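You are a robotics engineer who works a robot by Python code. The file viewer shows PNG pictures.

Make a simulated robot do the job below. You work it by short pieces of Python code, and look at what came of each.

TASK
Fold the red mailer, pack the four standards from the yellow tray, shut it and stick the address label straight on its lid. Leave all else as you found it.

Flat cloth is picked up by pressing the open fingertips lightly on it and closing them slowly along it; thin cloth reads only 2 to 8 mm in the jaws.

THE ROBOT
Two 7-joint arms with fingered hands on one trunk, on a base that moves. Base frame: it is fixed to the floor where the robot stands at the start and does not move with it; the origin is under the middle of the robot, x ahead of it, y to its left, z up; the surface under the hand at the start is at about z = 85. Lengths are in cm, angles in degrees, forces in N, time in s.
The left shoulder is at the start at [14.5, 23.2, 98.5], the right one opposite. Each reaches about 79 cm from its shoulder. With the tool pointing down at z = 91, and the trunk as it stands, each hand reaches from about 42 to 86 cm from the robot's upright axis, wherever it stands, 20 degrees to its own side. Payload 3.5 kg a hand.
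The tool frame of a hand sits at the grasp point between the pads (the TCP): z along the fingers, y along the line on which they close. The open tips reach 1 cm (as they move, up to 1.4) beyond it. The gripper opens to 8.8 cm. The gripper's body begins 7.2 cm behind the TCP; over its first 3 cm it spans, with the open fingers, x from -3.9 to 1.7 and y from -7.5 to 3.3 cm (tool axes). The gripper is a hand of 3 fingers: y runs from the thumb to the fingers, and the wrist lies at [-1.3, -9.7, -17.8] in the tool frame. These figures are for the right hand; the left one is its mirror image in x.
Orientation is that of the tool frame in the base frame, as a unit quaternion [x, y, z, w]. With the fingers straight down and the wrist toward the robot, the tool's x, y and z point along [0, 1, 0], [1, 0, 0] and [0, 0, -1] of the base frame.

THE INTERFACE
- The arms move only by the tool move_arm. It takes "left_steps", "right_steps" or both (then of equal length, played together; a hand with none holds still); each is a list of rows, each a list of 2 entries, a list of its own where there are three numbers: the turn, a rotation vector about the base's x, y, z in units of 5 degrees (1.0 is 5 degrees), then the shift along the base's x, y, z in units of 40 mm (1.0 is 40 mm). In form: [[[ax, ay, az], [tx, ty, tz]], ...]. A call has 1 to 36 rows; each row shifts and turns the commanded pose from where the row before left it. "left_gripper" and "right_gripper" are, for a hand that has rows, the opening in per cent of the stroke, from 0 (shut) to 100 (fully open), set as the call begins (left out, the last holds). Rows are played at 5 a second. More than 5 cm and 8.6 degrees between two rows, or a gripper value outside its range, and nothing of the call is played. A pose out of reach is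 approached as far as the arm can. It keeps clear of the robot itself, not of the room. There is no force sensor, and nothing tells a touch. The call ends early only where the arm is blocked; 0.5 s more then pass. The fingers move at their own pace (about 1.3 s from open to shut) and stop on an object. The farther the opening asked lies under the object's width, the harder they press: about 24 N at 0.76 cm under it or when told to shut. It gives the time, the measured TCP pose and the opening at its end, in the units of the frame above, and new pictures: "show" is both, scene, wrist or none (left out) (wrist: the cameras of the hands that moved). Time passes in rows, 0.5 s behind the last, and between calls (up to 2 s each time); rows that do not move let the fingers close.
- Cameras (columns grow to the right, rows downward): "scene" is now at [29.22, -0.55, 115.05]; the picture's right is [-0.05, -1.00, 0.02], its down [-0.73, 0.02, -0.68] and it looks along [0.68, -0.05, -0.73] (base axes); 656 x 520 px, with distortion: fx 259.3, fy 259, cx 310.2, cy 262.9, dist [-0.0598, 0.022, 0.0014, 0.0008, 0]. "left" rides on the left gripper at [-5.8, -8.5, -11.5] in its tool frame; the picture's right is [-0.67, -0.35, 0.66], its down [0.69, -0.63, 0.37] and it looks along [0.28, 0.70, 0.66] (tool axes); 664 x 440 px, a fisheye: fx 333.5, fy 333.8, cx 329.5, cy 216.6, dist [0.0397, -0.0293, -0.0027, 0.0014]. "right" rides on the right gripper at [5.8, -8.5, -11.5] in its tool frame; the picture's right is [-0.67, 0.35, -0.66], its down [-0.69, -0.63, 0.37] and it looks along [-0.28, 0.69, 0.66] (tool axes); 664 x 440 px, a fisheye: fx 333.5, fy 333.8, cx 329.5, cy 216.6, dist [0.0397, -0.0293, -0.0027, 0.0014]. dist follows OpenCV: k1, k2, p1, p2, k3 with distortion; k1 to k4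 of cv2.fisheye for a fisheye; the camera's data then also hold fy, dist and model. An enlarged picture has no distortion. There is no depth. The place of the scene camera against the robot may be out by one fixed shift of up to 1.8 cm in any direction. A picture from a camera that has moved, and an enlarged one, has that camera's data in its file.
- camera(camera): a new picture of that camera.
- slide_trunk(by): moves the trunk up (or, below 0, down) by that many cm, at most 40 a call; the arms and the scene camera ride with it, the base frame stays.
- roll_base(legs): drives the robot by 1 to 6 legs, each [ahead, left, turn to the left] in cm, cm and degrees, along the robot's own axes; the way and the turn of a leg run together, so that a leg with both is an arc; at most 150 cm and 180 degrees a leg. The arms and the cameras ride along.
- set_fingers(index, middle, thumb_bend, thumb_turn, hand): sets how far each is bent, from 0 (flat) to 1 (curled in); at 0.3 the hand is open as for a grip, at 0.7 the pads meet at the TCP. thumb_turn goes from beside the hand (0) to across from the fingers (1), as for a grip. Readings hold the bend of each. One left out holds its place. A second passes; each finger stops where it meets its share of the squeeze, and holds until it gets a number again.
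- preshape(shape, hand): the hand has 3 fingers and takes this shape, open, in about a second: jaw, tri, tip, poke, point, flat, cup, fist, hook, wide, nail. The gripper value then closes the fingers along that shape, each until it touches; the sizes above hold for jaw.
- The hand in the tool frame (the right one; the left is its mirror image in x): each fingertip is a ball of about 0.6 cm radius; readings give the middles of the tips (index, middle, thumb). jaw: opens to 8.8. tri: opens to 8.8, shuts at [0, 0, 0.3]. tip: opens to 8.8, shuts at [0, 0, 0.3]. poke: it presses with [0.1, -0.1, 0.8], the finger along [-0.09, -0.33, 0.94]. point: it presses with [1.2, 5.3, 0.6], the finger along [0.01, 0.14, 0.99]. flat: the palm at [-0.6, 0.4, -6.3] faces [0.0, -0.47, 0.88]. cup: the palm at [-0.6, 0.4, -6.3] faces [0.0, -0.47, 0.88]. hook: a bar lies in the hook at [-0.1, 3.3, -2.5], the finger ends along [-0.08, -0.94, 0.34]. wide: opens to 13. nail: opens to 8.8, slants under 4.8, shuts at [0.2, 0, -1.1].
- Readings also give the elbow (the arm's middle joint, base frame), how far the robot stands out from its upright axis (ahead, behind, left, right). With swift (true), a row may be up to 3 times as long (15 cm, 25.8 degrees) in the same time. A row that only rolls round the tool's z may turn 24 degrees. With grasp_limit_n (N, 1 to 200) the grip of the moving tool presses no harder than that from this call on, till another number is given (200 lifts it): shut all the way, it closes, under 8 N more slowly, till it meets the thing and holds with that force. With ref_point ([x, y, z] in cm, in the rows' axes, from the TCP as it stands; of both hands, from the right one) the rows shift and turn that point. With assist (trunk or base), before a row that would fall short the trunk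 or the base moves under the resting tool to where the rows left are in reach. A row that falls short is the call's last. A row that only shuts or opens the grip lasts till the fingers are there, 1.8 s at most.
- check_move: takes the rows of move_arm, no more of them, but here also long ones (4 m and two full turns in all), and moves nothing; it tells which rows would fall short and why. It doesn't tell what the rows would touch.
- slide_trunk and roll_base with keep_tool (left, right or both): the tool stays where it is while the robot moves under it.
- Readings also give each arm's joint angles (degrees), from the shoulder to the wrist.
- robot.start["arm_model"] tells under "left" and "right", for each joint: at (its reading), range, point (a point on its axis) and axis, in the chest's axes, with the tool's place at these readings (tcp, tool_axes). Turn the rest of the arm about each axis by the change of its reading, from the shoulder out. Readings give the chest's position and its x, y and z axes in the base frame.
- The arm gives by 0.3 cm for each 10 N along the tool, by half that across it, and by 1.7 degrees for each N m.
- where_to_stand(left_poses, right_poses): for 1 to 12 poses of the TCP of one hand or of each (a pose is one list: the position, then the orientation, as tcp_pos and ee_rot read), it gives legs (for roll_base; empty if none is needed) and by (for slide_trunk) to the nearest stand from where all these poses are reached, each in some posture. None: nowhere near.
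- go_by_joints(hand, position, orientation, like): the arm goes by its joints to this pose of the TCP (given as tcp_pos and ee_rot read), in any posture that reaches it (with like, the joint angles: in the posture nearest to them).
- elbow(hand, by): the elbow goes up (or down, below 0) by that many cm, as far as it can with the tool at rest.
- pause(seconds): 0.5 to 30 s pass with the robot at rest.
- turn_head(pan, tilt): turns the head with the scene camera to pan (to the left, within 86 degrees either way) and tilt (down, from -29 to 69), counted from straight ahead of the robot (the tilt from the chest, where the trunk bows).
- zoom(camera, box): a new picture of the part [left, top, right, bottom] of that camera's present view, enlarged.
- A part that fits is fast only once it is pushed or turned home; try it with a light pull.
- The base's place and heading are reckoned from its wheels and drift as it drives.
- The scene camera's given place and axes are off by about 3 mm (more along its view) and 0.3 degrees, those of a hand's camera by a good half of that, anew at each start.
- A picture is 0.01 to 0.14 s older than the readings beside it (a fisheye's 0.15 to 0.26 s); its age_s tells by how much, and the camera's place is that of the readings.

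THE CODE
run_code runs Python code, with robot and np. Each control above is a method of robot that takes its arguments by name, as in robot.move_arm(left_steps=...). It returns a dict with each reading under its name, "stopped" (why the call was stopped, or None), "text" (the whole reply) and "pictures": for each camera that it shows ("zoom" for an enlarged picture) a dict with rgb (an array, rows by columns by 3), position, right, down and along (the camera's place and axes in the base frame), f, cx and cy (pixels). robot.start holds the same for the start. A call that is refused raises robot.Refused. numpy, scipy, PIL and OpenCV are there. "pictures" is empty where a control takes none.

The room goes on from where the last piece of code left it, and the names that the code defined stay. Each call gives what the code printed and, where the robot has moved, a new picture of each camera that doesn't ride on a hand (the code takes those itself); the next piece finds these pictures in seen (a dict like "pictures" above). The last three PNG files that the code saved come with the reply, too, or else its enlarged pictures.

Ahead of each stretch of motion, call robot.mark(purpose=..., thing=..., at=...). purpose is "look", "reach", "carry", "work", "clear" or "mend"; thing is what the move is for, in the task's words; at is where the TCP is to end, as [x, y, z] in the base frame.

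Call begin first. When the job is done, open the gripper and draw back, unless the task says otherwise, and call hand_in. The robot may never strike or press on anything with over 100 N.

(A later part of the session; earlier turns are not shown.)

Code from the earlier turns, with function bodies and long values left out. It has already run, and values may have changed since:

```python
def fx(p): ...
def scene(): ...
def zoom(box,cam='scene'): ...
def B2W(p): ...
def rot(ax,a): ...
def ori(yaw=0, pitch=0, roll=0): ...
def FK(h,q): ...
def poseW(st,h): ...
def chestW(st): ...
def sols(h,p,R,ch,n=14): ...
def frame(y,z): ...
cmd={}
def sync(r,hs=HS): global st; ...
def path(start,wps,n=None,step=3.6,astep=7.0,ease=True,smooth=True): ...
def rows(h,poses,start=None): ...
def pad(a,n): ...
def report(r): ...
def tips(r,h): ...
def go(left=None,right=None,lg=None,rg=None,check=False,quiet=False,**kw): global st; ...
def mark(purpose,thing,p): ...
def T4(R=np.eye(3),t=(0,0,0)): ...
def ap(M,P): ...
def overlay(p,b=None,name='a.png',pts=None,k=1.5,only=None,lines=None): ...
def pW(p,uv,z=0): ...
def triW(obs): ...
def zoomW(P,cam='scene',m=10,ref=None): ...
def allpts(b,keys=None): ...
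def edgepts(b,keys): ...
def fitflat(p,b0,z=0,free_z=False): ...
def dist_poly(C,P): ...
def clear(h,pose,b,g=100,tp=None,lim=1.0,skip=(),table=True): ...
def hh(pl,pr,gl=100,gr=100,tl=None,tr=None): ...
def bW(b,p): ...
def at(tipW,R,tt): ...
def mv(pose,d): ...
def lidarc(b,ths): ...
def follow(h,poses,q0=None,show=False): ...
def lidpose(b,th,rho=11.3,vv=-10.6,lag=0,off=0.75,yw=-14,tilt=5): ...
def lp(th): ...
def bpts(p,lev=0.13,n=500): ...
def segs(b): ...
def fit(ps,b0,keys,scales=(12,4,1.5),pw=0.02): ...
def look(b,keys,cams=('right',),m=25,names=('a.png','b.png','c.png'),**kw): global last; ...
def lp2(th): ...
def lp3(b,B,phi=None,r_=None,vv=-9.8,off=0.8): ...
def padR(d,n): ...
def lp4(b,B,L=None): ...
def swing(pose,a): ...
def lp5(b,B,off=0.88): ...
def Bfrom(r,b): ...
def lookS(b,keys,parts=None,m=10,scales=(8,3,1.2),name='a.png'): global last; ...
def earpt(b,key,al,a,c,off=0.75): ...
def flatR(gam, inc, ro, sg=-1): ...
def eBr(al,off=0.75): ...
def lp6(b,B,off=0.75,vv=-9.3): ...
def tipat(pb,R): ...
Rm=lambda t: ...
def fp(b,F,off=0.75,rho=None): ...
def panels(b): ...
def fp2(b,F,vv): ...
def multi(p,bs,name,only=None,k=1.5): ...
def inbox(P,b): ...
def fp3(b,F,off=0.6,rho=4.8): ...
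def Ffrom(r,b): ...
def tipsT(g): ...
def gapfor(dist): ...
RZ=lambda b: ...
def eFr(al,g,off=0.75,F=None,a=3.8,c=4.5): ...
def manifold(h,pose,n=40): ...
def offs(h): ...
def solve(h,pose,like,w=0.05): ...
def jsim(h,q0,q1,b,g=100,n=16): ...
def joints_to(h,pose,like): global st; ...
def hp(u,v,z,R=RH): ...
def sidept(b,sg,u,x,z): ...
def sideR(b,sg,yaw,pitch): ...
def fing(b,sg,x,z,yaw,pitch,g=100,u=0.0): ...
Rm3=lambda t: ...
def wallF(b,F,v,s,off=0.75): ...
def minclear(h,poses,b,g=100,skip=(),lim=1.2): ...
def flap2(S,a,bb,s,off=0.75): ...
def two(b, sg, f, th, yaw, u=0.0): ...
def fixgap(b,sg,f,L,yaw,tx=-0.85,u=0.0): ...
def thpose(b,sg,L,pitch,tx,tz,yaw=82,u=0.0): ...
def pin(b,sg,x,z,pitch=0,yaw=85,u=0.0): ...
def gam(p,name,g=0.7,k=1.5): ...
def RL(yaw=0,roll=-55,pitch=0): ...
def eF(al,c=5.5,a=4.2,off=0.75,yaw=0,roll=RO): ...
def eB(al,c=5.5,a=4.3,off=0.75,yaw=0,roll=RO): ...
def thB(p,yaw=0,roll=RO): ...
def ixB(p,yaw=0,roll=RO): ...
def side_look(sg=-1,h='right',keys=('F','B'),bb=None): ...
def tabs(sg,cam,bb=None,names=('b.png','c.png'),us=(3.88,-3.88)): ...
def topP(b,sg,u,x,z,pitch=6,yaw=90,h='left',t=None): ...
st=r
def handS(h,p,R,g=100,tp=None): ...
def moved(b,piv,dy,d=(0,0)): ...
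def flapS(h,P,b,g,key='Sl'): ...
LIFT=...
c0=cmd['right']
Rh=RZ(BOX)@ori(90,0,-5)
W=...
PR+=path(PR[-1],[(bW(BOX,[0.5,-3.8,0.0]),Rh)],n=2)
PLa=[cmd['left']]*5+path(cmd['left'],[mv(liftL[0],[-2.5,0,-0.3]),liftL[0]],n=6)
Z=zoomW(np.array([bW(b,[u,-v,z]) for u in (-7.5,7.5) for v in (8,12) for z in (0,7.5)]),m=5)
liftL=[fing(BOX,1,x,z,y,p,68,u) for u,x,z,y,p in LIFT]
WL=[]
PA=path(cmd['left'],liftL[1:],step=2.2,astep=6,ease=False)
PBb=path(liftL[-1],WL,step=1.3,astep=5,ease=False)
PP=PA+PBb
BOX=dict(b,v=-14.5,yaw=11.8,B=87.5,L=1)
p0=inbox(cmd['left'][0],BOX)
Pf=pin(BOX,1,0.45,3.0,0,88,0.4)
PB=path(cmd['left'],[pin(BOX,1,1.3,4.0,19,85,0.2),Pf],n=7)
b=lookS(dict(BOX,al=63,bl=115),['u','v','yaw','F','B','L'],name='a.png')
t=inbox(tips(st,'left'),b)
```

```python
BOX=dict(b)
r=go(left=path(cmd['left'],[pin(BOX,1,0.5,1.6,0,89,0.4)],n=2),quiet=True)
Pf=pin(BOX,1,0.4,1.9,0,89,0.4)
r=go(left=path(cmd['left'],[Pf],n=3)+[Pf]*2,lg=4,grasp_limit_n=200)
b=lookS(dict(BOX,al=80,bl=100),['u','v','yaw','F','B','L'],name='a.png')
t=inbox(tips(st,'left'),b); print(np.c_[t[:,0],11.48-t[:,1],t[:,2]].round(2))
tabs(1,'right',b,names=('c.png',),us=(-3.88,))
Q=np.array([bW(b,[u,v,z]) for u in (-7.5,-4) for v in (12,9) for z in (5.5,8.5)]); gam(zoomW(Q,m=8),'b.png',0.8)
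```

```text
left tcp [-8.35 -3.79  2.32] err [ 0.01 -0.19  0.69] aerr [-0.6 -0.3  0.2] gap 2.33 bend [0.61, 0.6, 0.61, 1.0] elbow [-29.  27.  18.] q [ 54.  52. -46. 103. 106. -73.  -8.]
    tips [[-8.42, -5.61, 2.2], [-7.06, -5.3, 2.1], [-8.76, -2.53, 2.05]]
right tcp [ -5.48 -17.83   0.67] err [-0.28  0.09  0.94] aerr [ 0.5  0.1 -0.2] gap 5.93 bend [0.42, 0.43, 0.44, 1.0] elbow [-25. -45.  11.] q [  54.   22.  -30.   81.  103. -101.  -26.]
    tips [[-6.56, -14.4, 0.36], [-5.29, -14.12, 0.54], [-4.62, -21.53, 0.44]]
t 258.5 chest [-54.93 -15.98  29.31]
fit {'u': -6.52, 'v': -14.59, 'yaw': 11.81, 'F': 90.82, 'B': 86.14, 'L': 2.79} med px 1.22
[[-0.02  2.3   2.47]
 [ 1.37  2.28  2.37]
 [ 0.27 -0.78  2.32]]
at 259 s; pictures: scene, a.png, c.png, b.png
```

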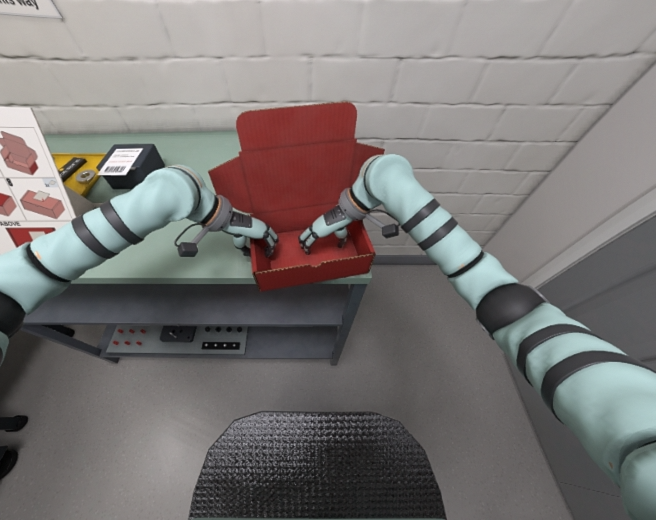

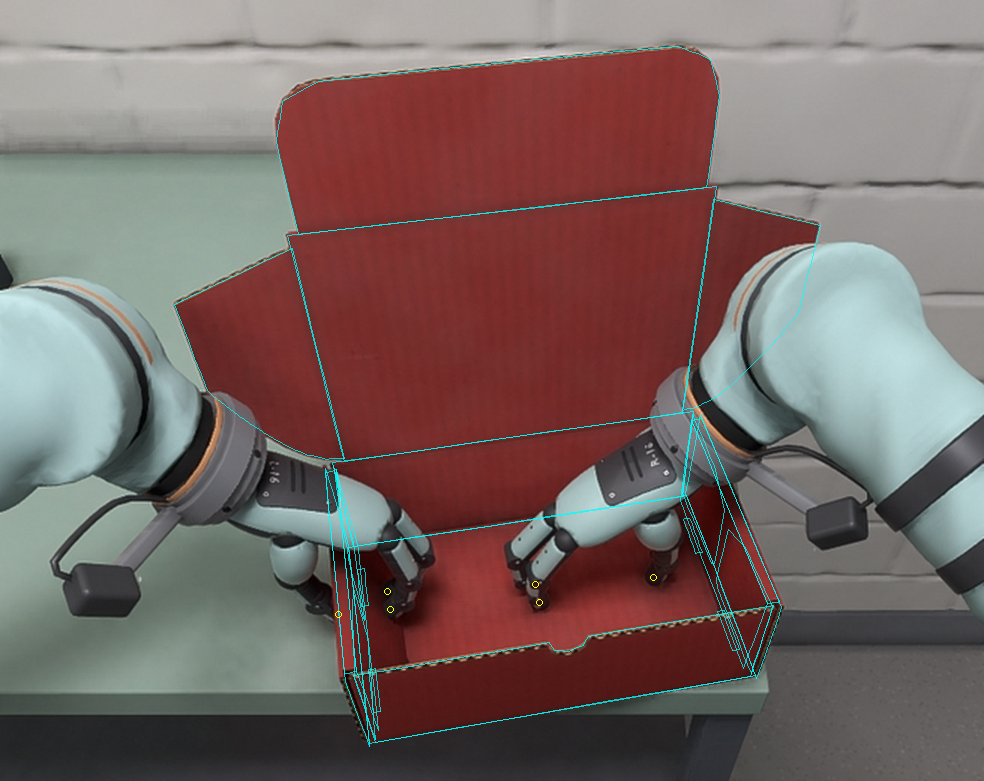

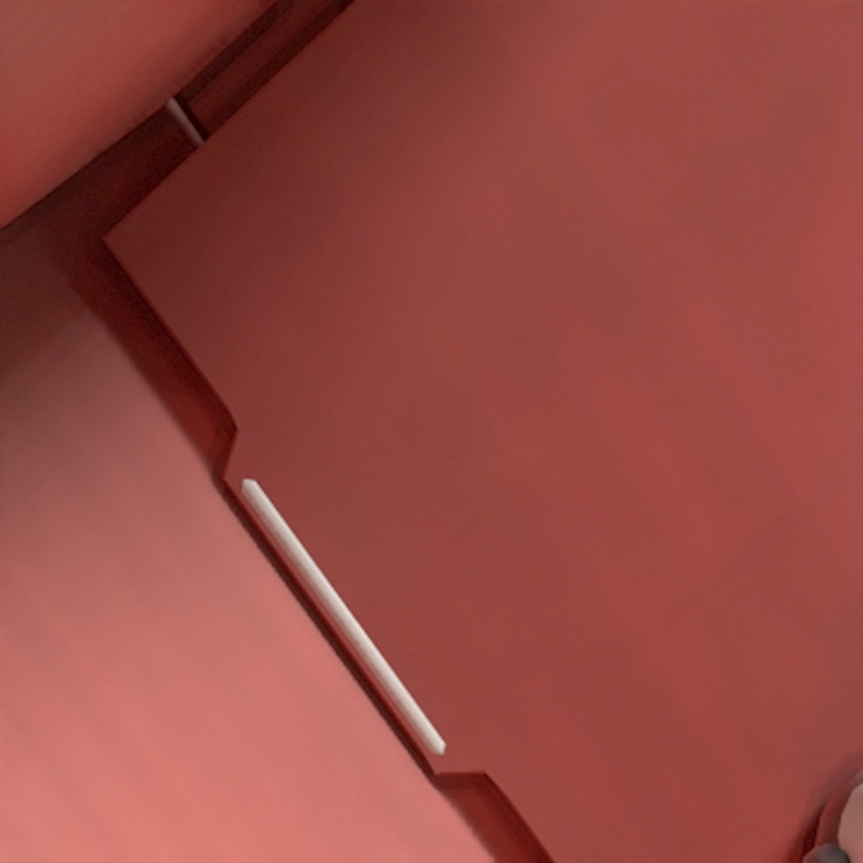

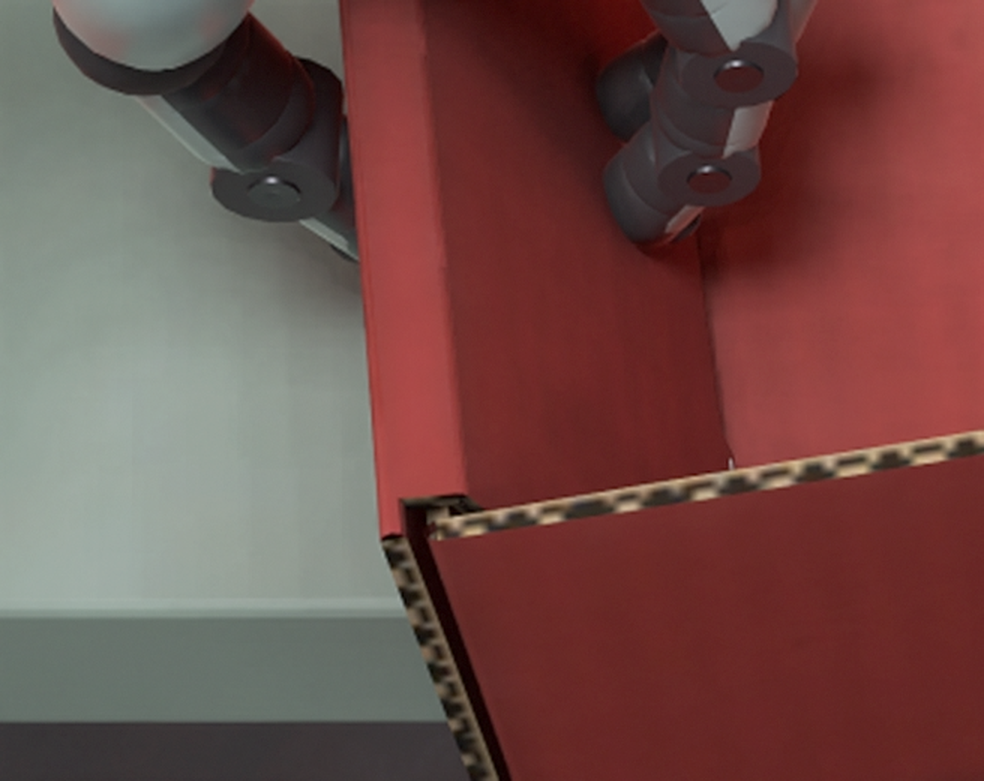

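```python
pl=poseW(st,'left'); tth_=np.array(st['left_fingertips'][2]); thW=pl[0]+pl[1]@tth_
def about(pose,pt,ax,a): Rr=rot(ax,a); return (pt+Rr@(pose[0]-pt),Rr@pose[1])
ub=RZ(BOX)@[1,0,0]
base=(pl[0]+[0,0.15,0.05],cmd['left'][1])
P1=about(base,thW,ub,-5); P2=about(base,thW,ub,-10)
print(inbox(P2[0]+np.array(st['left_fingertips'])@P2[1].T,BOX))
r=go(left=[base,P1,P2,P2,P2])
b=lookS(dict(BOX,al=80,bl=100),['u','v','yaw','F','B','L'],name='a.png')
t=inbox(tips(st,'left'),b); print(np.c_[t[:,0],11.48-t[:,1],t[:,2]].round(2))
tabs(1,'right',b,names=('c.png',),us=(-3.88,))
gam(zoomW(Q,m=8),'b.png',0.8)
```

```text
[[-0.04  9.35  3.01]
 [ 1.35  9.36  2.9 ]
 [ 0.26 12.37  2.36]]
left tcp [-8.52 -3.25  2.51] err [-0.15  0.32 -0.06] aerr [ 0.  -0.2  0.2] gap 1.34 bend [0.7, 0.69, 0.65, 1.0] elbow [-32.  28.  16.] q [ 46.  53. -39. 104. 109. -67. -18.]
    tips [[-8.69, -4.18, 2.53], [-7.46, -4.05, 2.55], [-8.77, -2.52, 2.29]]
right tcp [ -5.36 -17.71   0.6 ] err [-0.16  0.21  0.87] aerr [ 0.6  0.1 -0.1] gap 5.94 bend [0.43, 0.43, 0.43, 0.99] elbow [-25. -45.  11.] q [  54.   22.  -30.   82.  103. -101.  -26.]
    tips [[-6.36, -14.31, 0.27], [-5.17, -14.0, 0.48], [-4.47, -21.47, 0.4]]
t 260.0 chest [-54.77 -15.68  29.22]
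fit {'u': -6.5, 'v': -14.57, 'yaw': 11.67, 'F': 90.54, 'B': 86.46, 'L': 2.37} med px 0.97
[[-0.05  0.86  2.8 ]
 [ 1.19  0.98  2.82]
 [ 0.21 -0.78  2.56]]
at 260 s; pictures: scene, a.png, c.png, b.png
```

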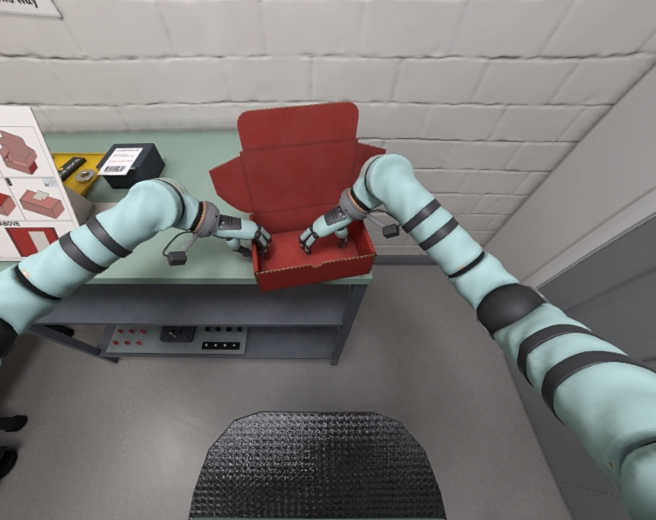

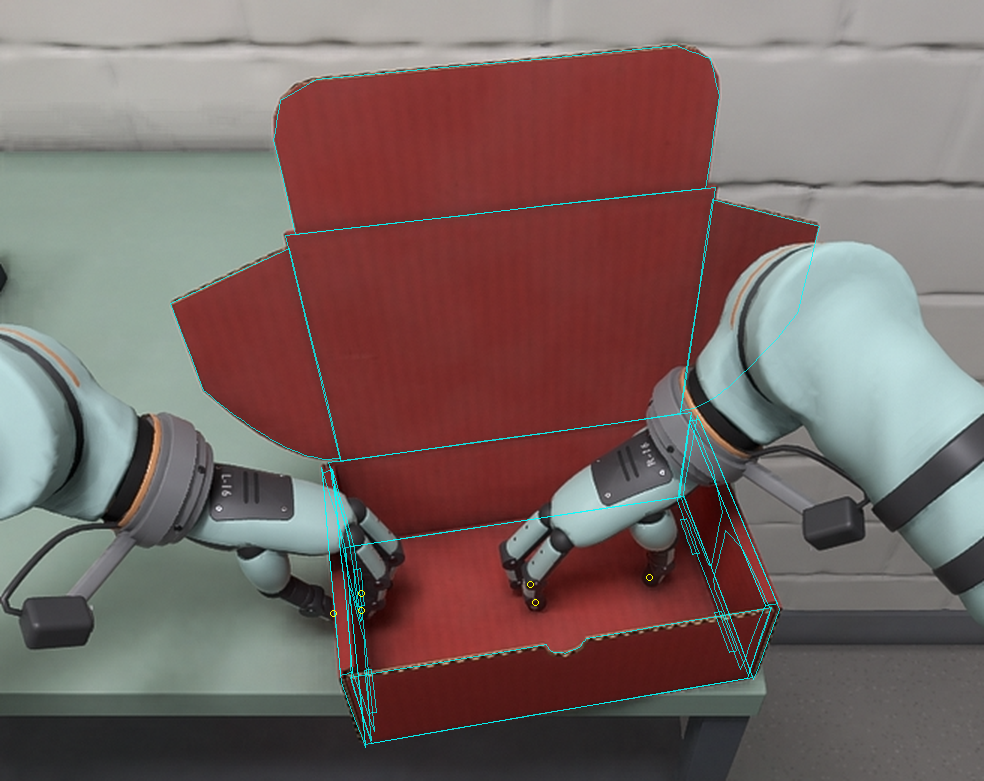

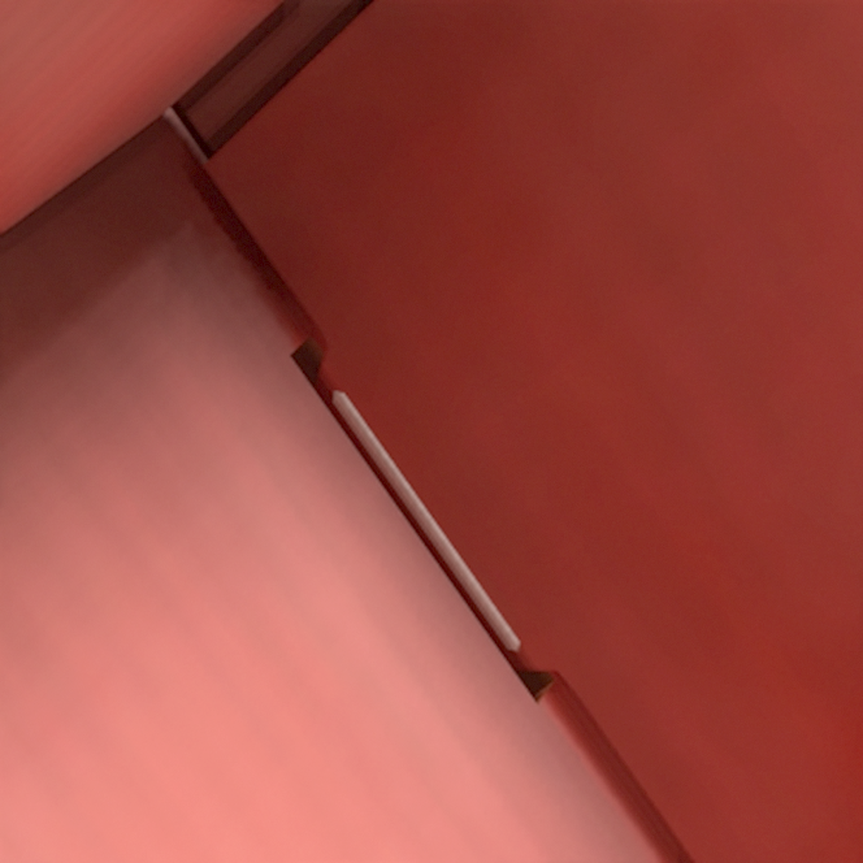

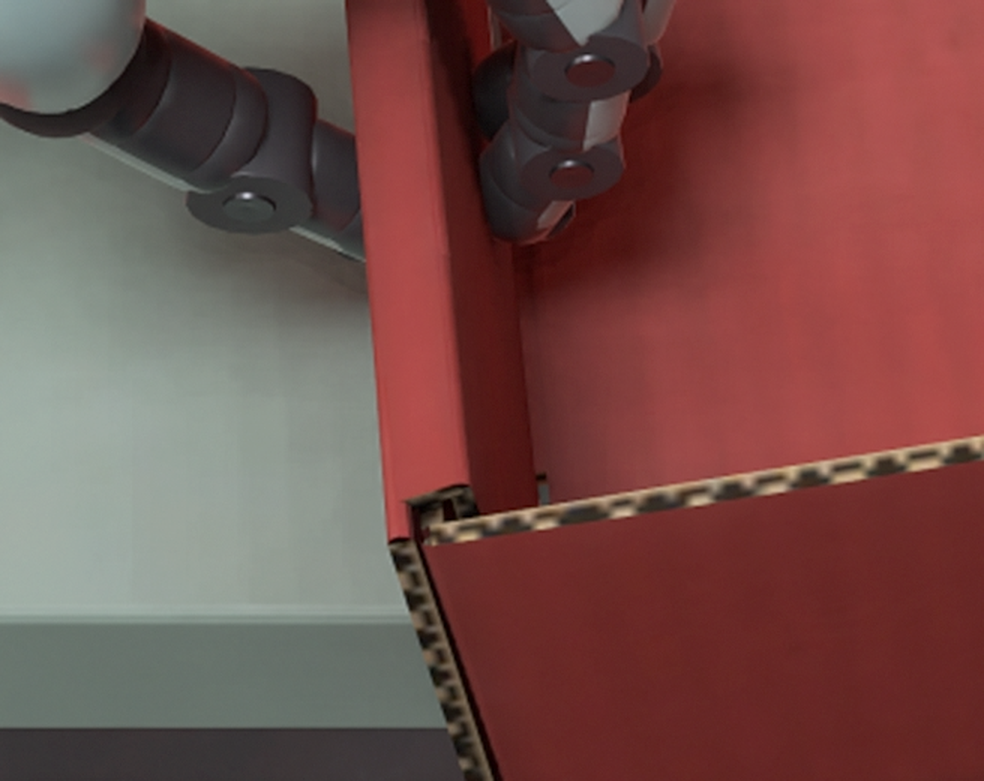

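```python
BOX=dict(b)
thW=tips(st,'left')[2]
P1=mv(about(cmd['left'],thW,ub,5),[0,0.1,-0.35]); P2=mv(about(cmd['left'],thW,ub,10),[0,0.15,-0.8])
r=go(left=[P1,P2,P2])
t=inbox(tips(st,'left'),b); print(np.c_[t[:,0],11.48-t[:,1],t[:,2]].round(2))
tabs(1,'right',b,names=('c.png',),us=(-3.88,))
gam(zoomW(Q,m=8),'b.png',0.8)
```

```text
left tcp [-8.36 -3.27  2.29] err [0.01 0.18 0.72] aerr [-0.2 -0.5  0.2] gap 1.3 bend [0.7, 0.7, 0.65, 1.0] elbow [-29.  27.  18.] q [ 54.  53. -46. 103. 106. -73.  -8.]
    tips [[-8.62, -4.16, 2.13], [-7.36, -3.91, 2.23], [-8.61, -2.51, 2.21]]
right tcp [ -5.46 -17.8    0.61] err [-0.26  0.12  0.88] aerr [ 0.6  0.1 -0.2] gap 5.98 bend [0.43, 0.43, 0.43, 1.0] elbow [-25. -45.  11.] q [  54.   22.  -30.   81.  103. -101.  -26.]
    tips [[-6.46, -14.39, 0.28], [-5.27, -14.09, 0.49], [-4.58, -21.56, 0.41]]
t 260.7 chest [-54.97 -15.83  29.25]
[[ 0.03  0.86  2.4 ]
 [ 1.31  0.87  2.5 ]
 [ 0.37 -0.76  2.48]]
at 261 s; pictures: scene, c.png, b.png
```

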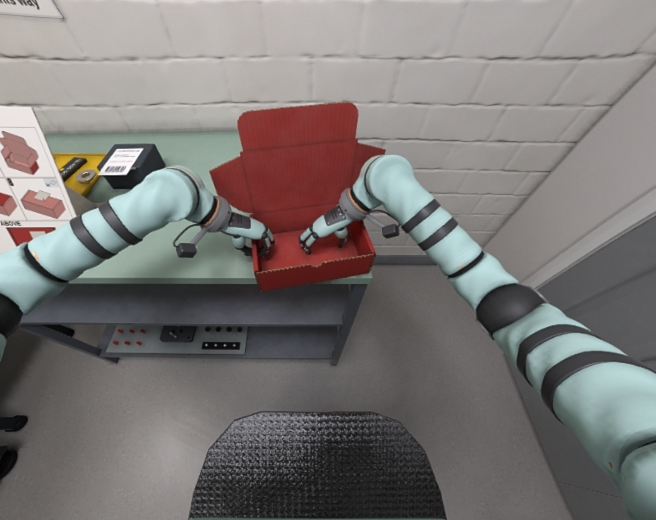

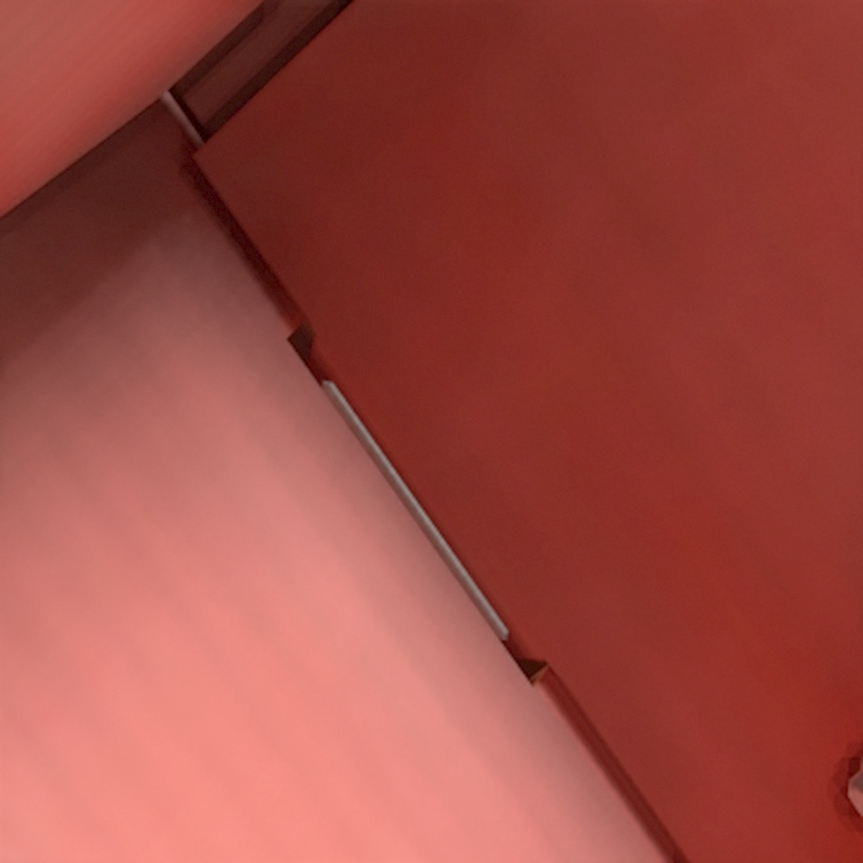

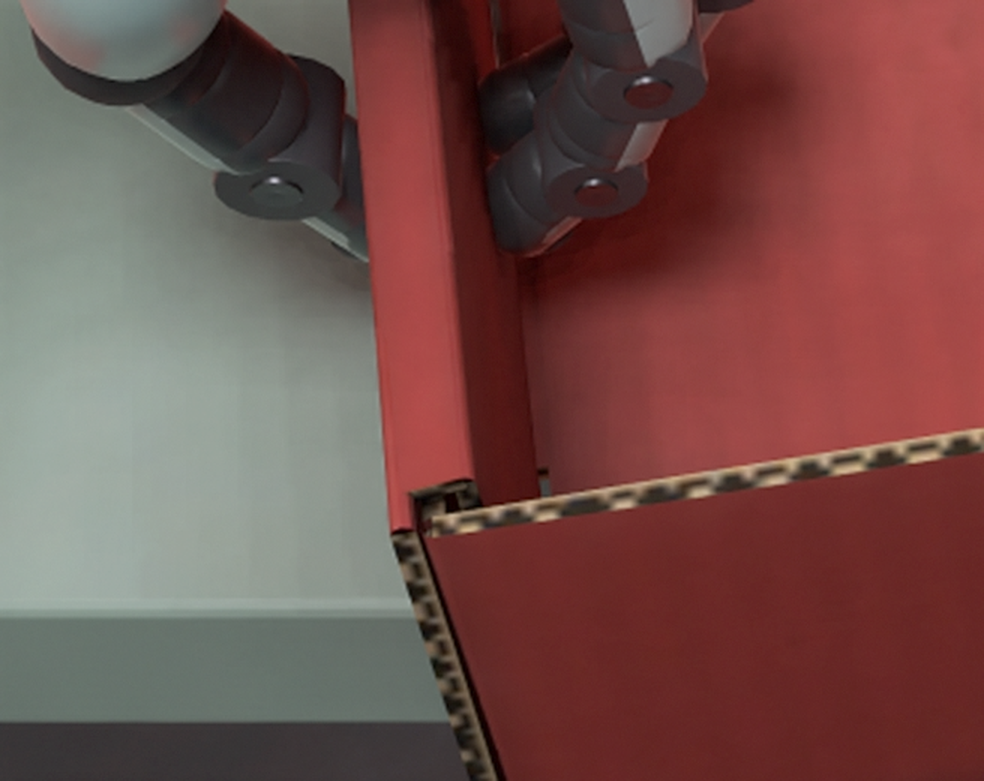

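```python
tabs(-1,'left',b)
print(inbox(B2W(robot.camera(camera='left')['pictures']['left']['position']),b))
Zs=zoomW(np.array([bW(b,[3.88+du,-v,z]) for du in (-2,2) for v in (10.2,11.6) for z in (0,1)]),m=4); gam(Zs,'a.png',0.7,1.3)
```

```text
[-5.84 19.82 14.01]
at 261 s; pictures: b.png, c.png, a.png
```

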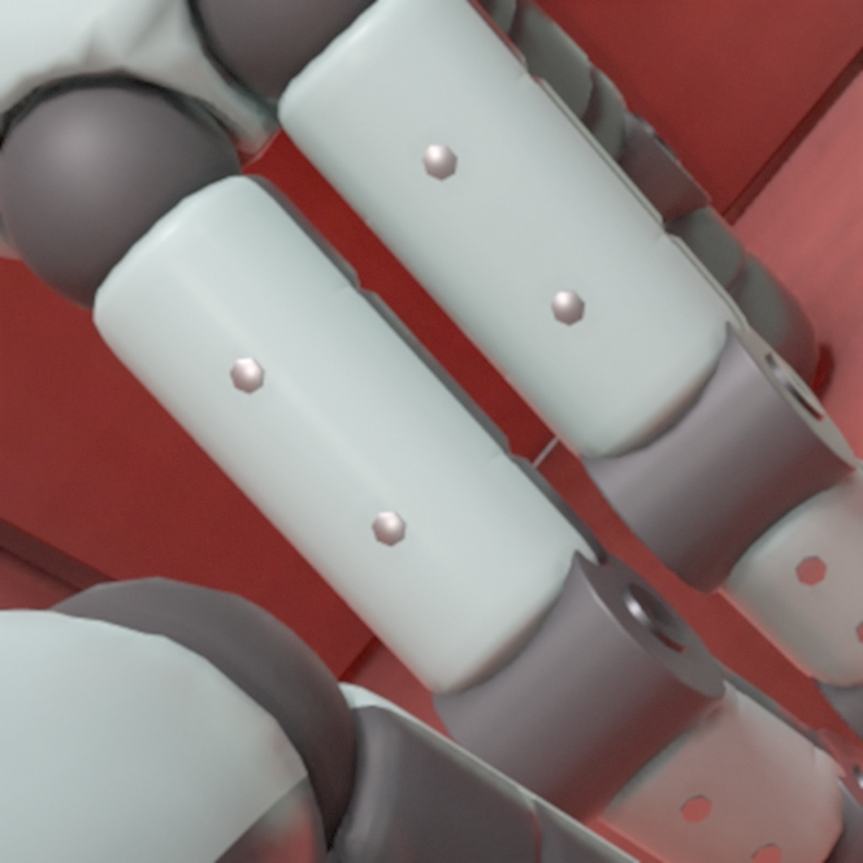

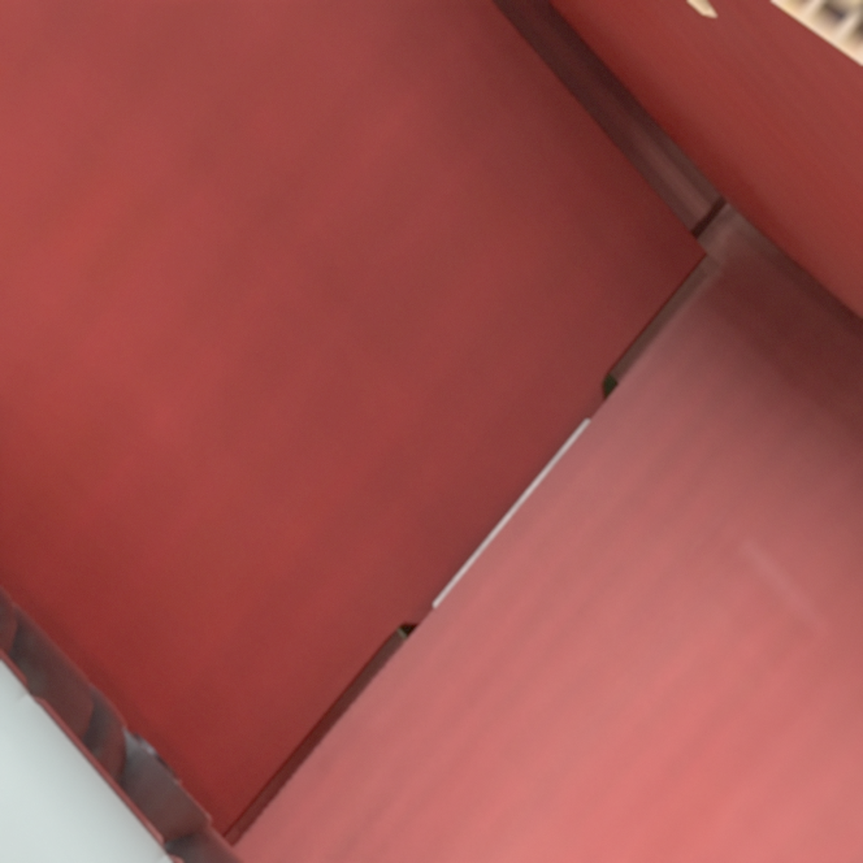

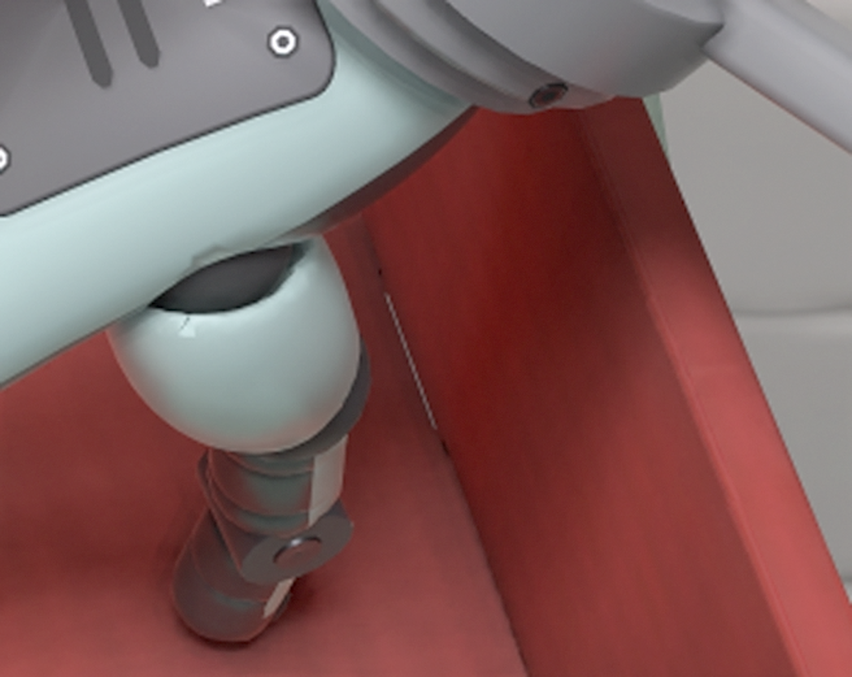

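```python
BOX=dict(b,al=90,bl=90,Sl=90,eFl=90,eBl=90)
S=scene(); Zt=zoom([0,110,170,270]); 
L=[[(u,v,-0.4),(u,v+10,-0.4)] for u in (0,10,20,30,40) for v in (20,30,40,50,60,70)]+[[(u,v,-0.4),(u+10,v,-0.4)] for u in (0,10,20,30) for v in (20,30,40,50,60,70,80)]
overlay(Zt,None,'a.png',lines=L)
Zt2=zoom([30,135,120,205]); gam(Zt2,'b.png',1.0,1.5)
gam(zoom([430,60,560,190],'right'),'c.png',0.9,1.5)
print(B2W(S['position']), st['stands out'], st['robot x, y, heading'])
```

```text
[-40.74 -14.98  46.85] [57.6, 26.5, 50.6, 36.6] [-8.4, 2.73, -22.6]
at 261 s; pictures: a.png, b.png, c.png
```

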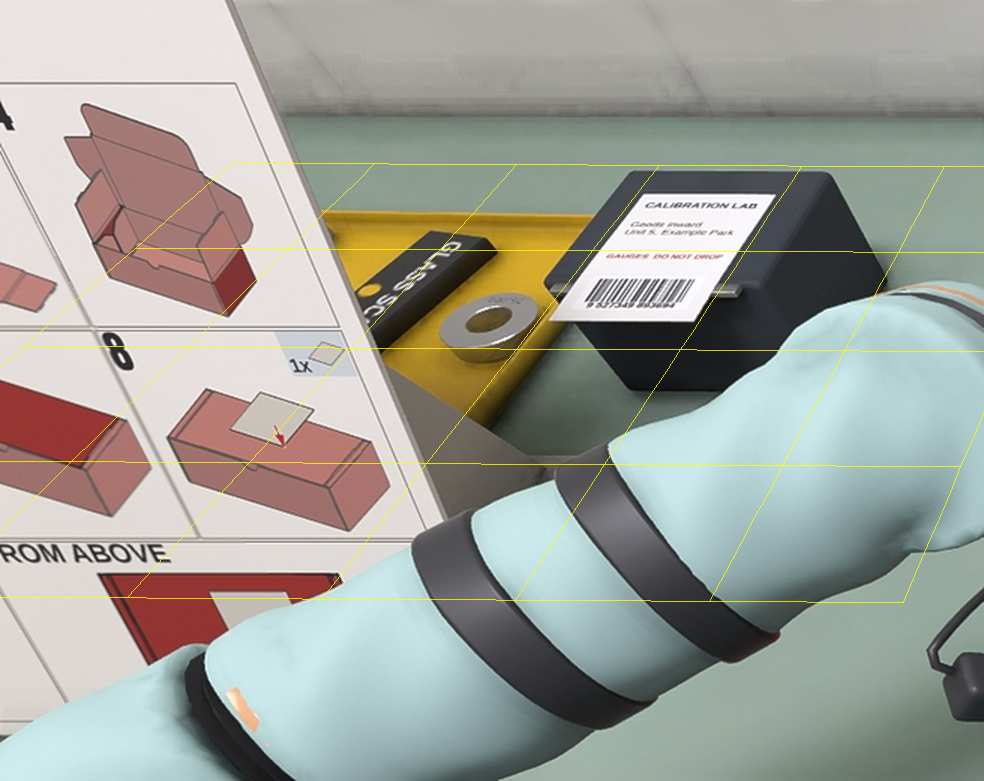

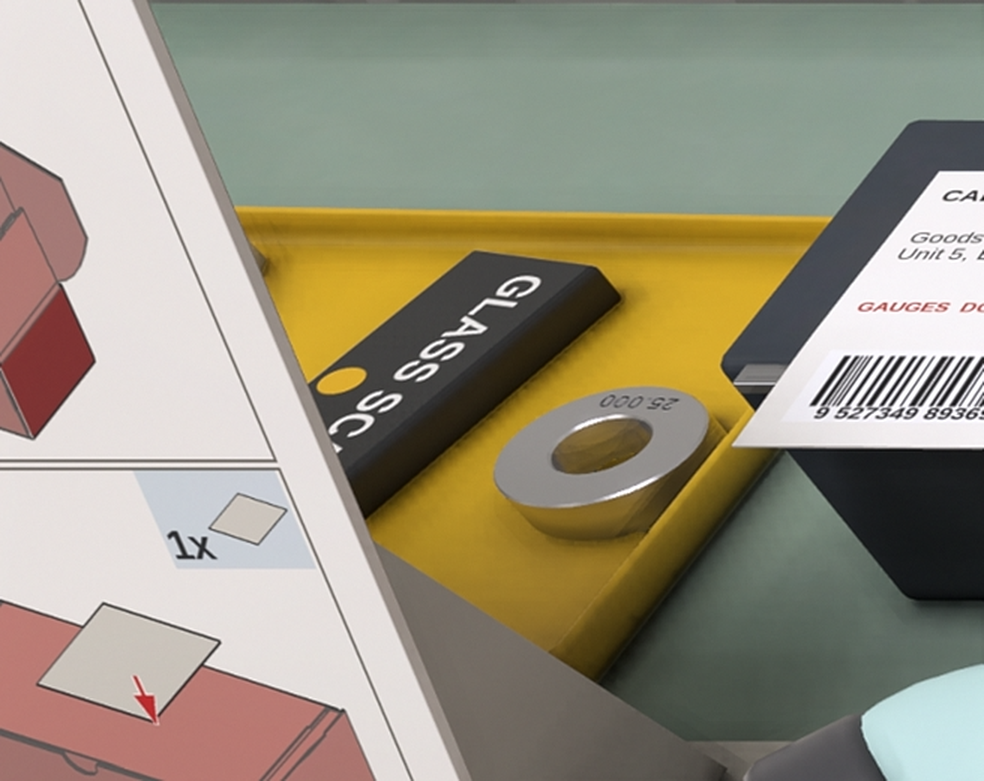

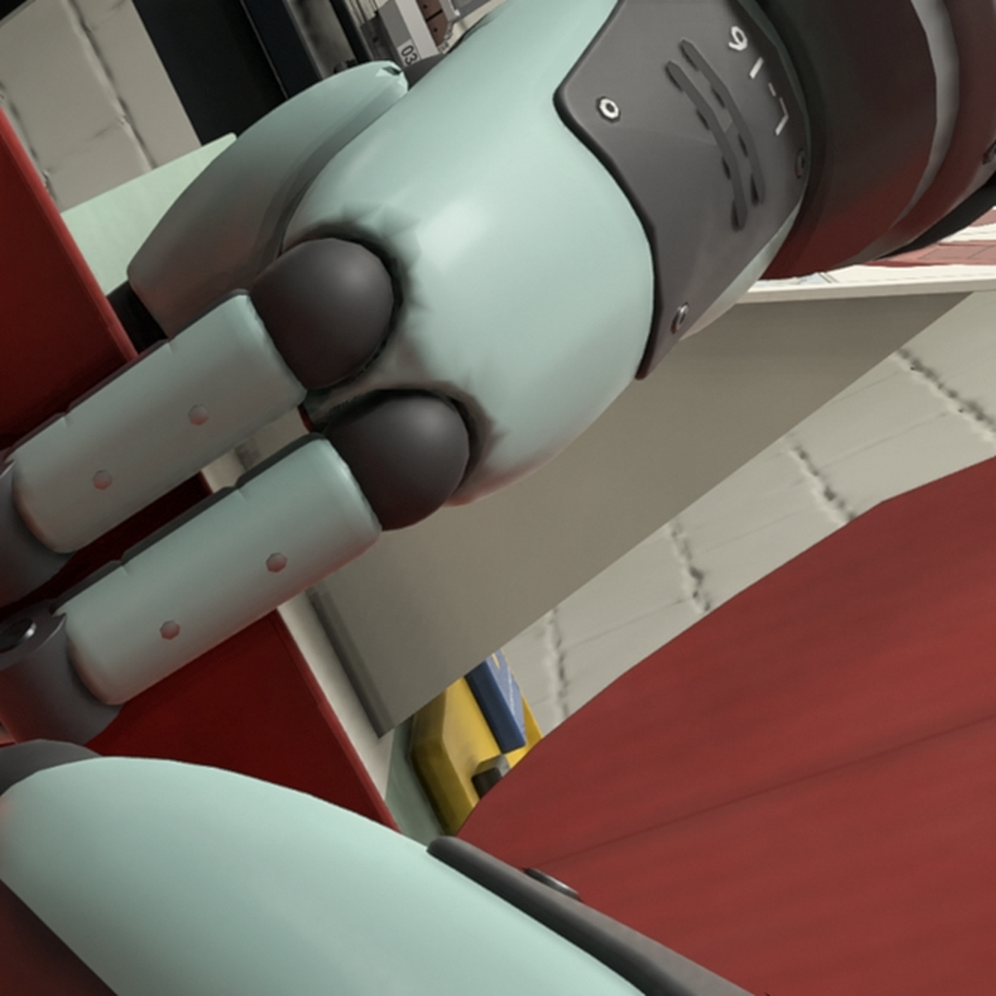

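```python
mark('look','yellow tray and the floor by the bench',cmd['left'][0])
r=robot.turn_head(pan=58,tilt=38); st=r
S=fx(r['pictures']['scene']); 
ZF=-85.6
L=[[(u,v,ZF),(u,v+20,ZF)] for u in (-92,-72,-52,-32,-12) for v in range(20,140,20)]+[[(u,v,ZF),(u+20,v,ZF)] for u in (-92,-72,-52,-32) for v in range(20,160,20)]
overlay(S,None,'a.png',lines=L,k=1.8)
print(B2W(S['position']),robot.start['stands out'],robot.start['chest position'],robot.start['chest axes'],st['chest position'],st['chest axes'])
```

```text
[-44.31  -6.49  49.02] [52.2, 24.4, 55.2, 48.8] [8.51, -0.02, 97.8] [[0.9283, -0.0001, -0.3719], [0.0, 1.0, -0.0003], [0.3719, 0.0003, 0.9283]] [-7.21, 2.32, 114.83] [[0.9147, -0.3801, -0.1372], [0.3836, 0.9235, -0.001], [0.1271, -0.0517, 0.9905]]
at 262 s; pictures: scene, a.png
```

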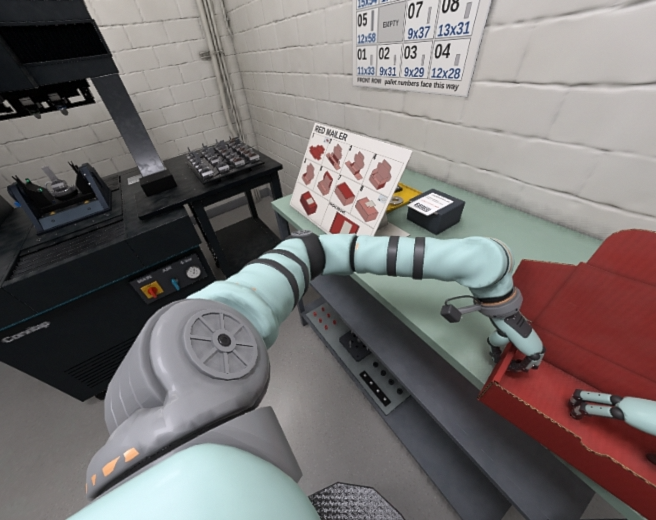

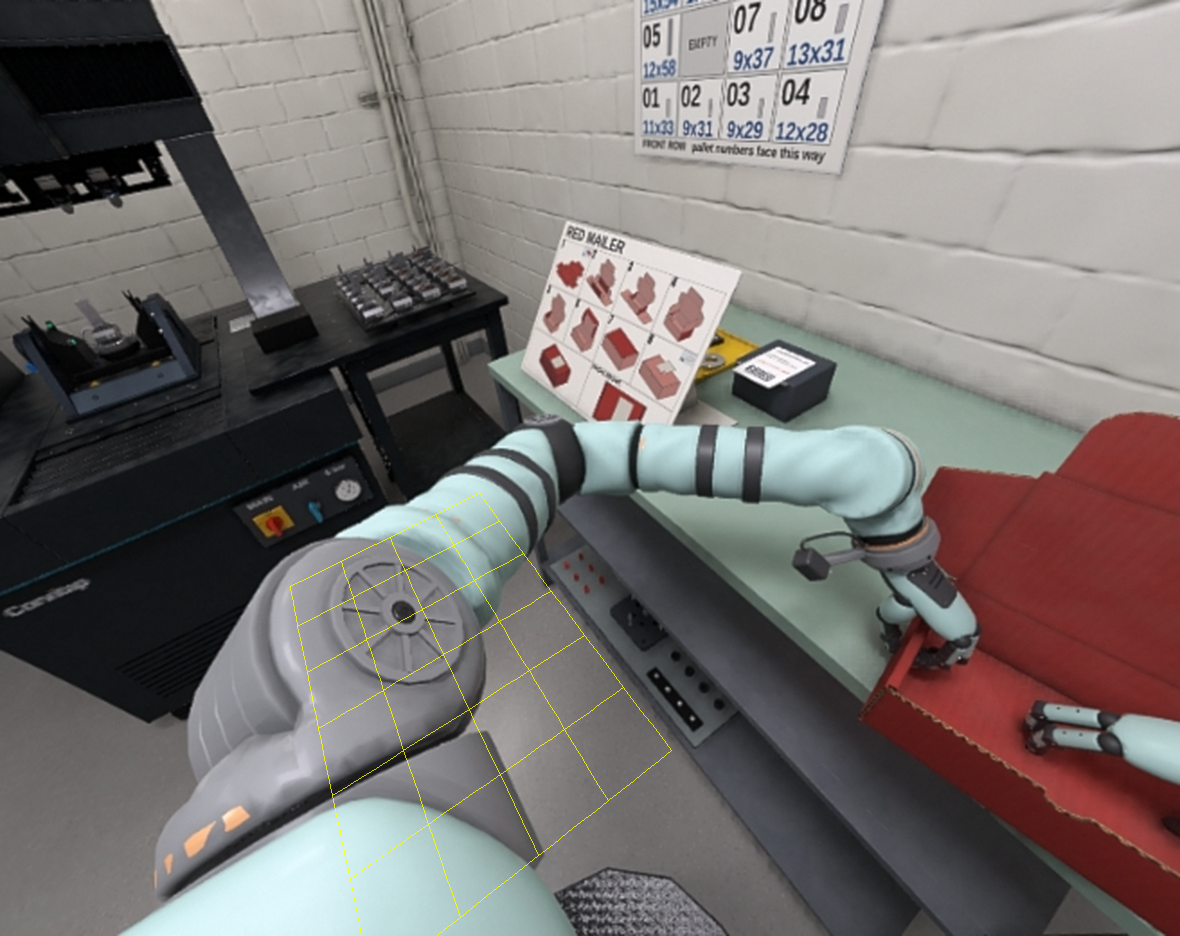

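```python
k=1.8
def bp(x,y,z): return pW(S,(x/k,y/k),z).round(1)
print('machine foot',bp(150,721,ZF),bp(150,721,ZF+8),bp(182,712,ZF))
print('bench left front',bp(488,363,-0.4),'leg',bp(550,585,ZF))
print('card bottom left',bp(520,367,-0.3))
print('base plate',[bp(x,y,ZF+z) for z in (22,30) for x,y in ((560,893),(600,868),(645,869),(680,883),(725,934))])
for z in (-10,0,10): print('machine top edge',z,bp(337,385,z),bp(20,520,z),'table',bp(508,297,z),bp(250,385,z))
Zc=zoom([270,110,480,260]); gam(Zc,'b.png',1.0,1.7)
r0=robot.start['pictures']['scene'] if 'pictures' in robot.start else None
print(robot.start.get('text','')[:1500])
```

```text
machine foot [-138.9  113.1  -85.6] [-133.3  106.   -77.6] [-129.7  110.1  -85.6]
bench left front [-13.1  84.8  -0.4] leg [-11.1  82.2 -85.6]
card bottom left [-8.6 77.8 -0.3]
base plate [array([-50.1,   8.6, -63.6]), array([-41.8,   7.6, -63.6]), array([-34.8,   2.9, -63.6]), array([-30.8,  -2.1, -63.6]), array([-29. , -11.1, -63.6]), array([-49.7,   7.6, -55.6]), array([-42. ,   6.6, -55.6]), array([-35.5,   2.3, -55.6]), array([-31.7,  -2.4, -55.6]), array([-30. , -10.8, -55.6])]
machine top edge -10 [-44.2 122.5 -10. ] [-116.4  115.9  -10. ] table [ 18.5 140.6 -10. ] [-66.1 143.5 -10. ]
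machine top edge 0 [-44.2 100.7   0. ] [-104.2   95.1    0. ] table [  7.8 115.7   0. ] [-62.4 118.1   0. ]
machine top edge 10 [-44.3  78.8  10. ] [-92.   74.4  10. ] table [-2.8 90.8 10. ] [-58.7  92.7  10. ]
t: 0.0
left_tcp_pos: [45.68, 23.84, 105.59]
left_ee_rot: [0.707, 0.707, -0.001, -0.001]
left_finger_gap: 8.75
left_shape: jaw
left_bend: [0.3, 0.3, 0.3, 0.97]
left_fingertips: [[-0.48, 4.87, 0.18], [0.9, 4.98, 0.35], [-0.07, -5.01, 0.12]]
left_joint angles: [119.6, 92.2, -44.4, 123.7, 143.5, -126.3, 107.1]
left_elbow: [26.78, 48.49, 109.46]
right_tcp_pos: [40.78, -14.93, 112.18]
right_ee_rot: [0.707, 0.707, -0.001, 0.0]
right_finger_gap: 8.73
right_shape: jaw
right_bend: [0.3, 0.3, 0.3, 0.97]
right_fingertips: [[0.55, 4.91, 0.22], [-0.94, 4.98, 0.26], [-0.01, -5.02, 0.12]]
right_joint angles: [152.5, 77.8, -64.9, 117.3, -120.6, 134.1, -153.3]
right_elbow: [28.5, -42.22, 117.84]
trunk travel left (down, up): [-7.5, 38.0]
robot x, y, heading: [-0.21, 0.09, -0.1]
stands out: [52.2, 24.4, 55.2, 48.8]
chest position: [8.51, -0.02, 97.8]
chest axes: [[0.9283, -0.0001, -0.3719], [0.0, 1.0, -0.0003], [0.3719, 0.0003, 0.9283]]
head pan, tilt: [-3.1, 25.3]
at 262 s; pictures: b.png
```

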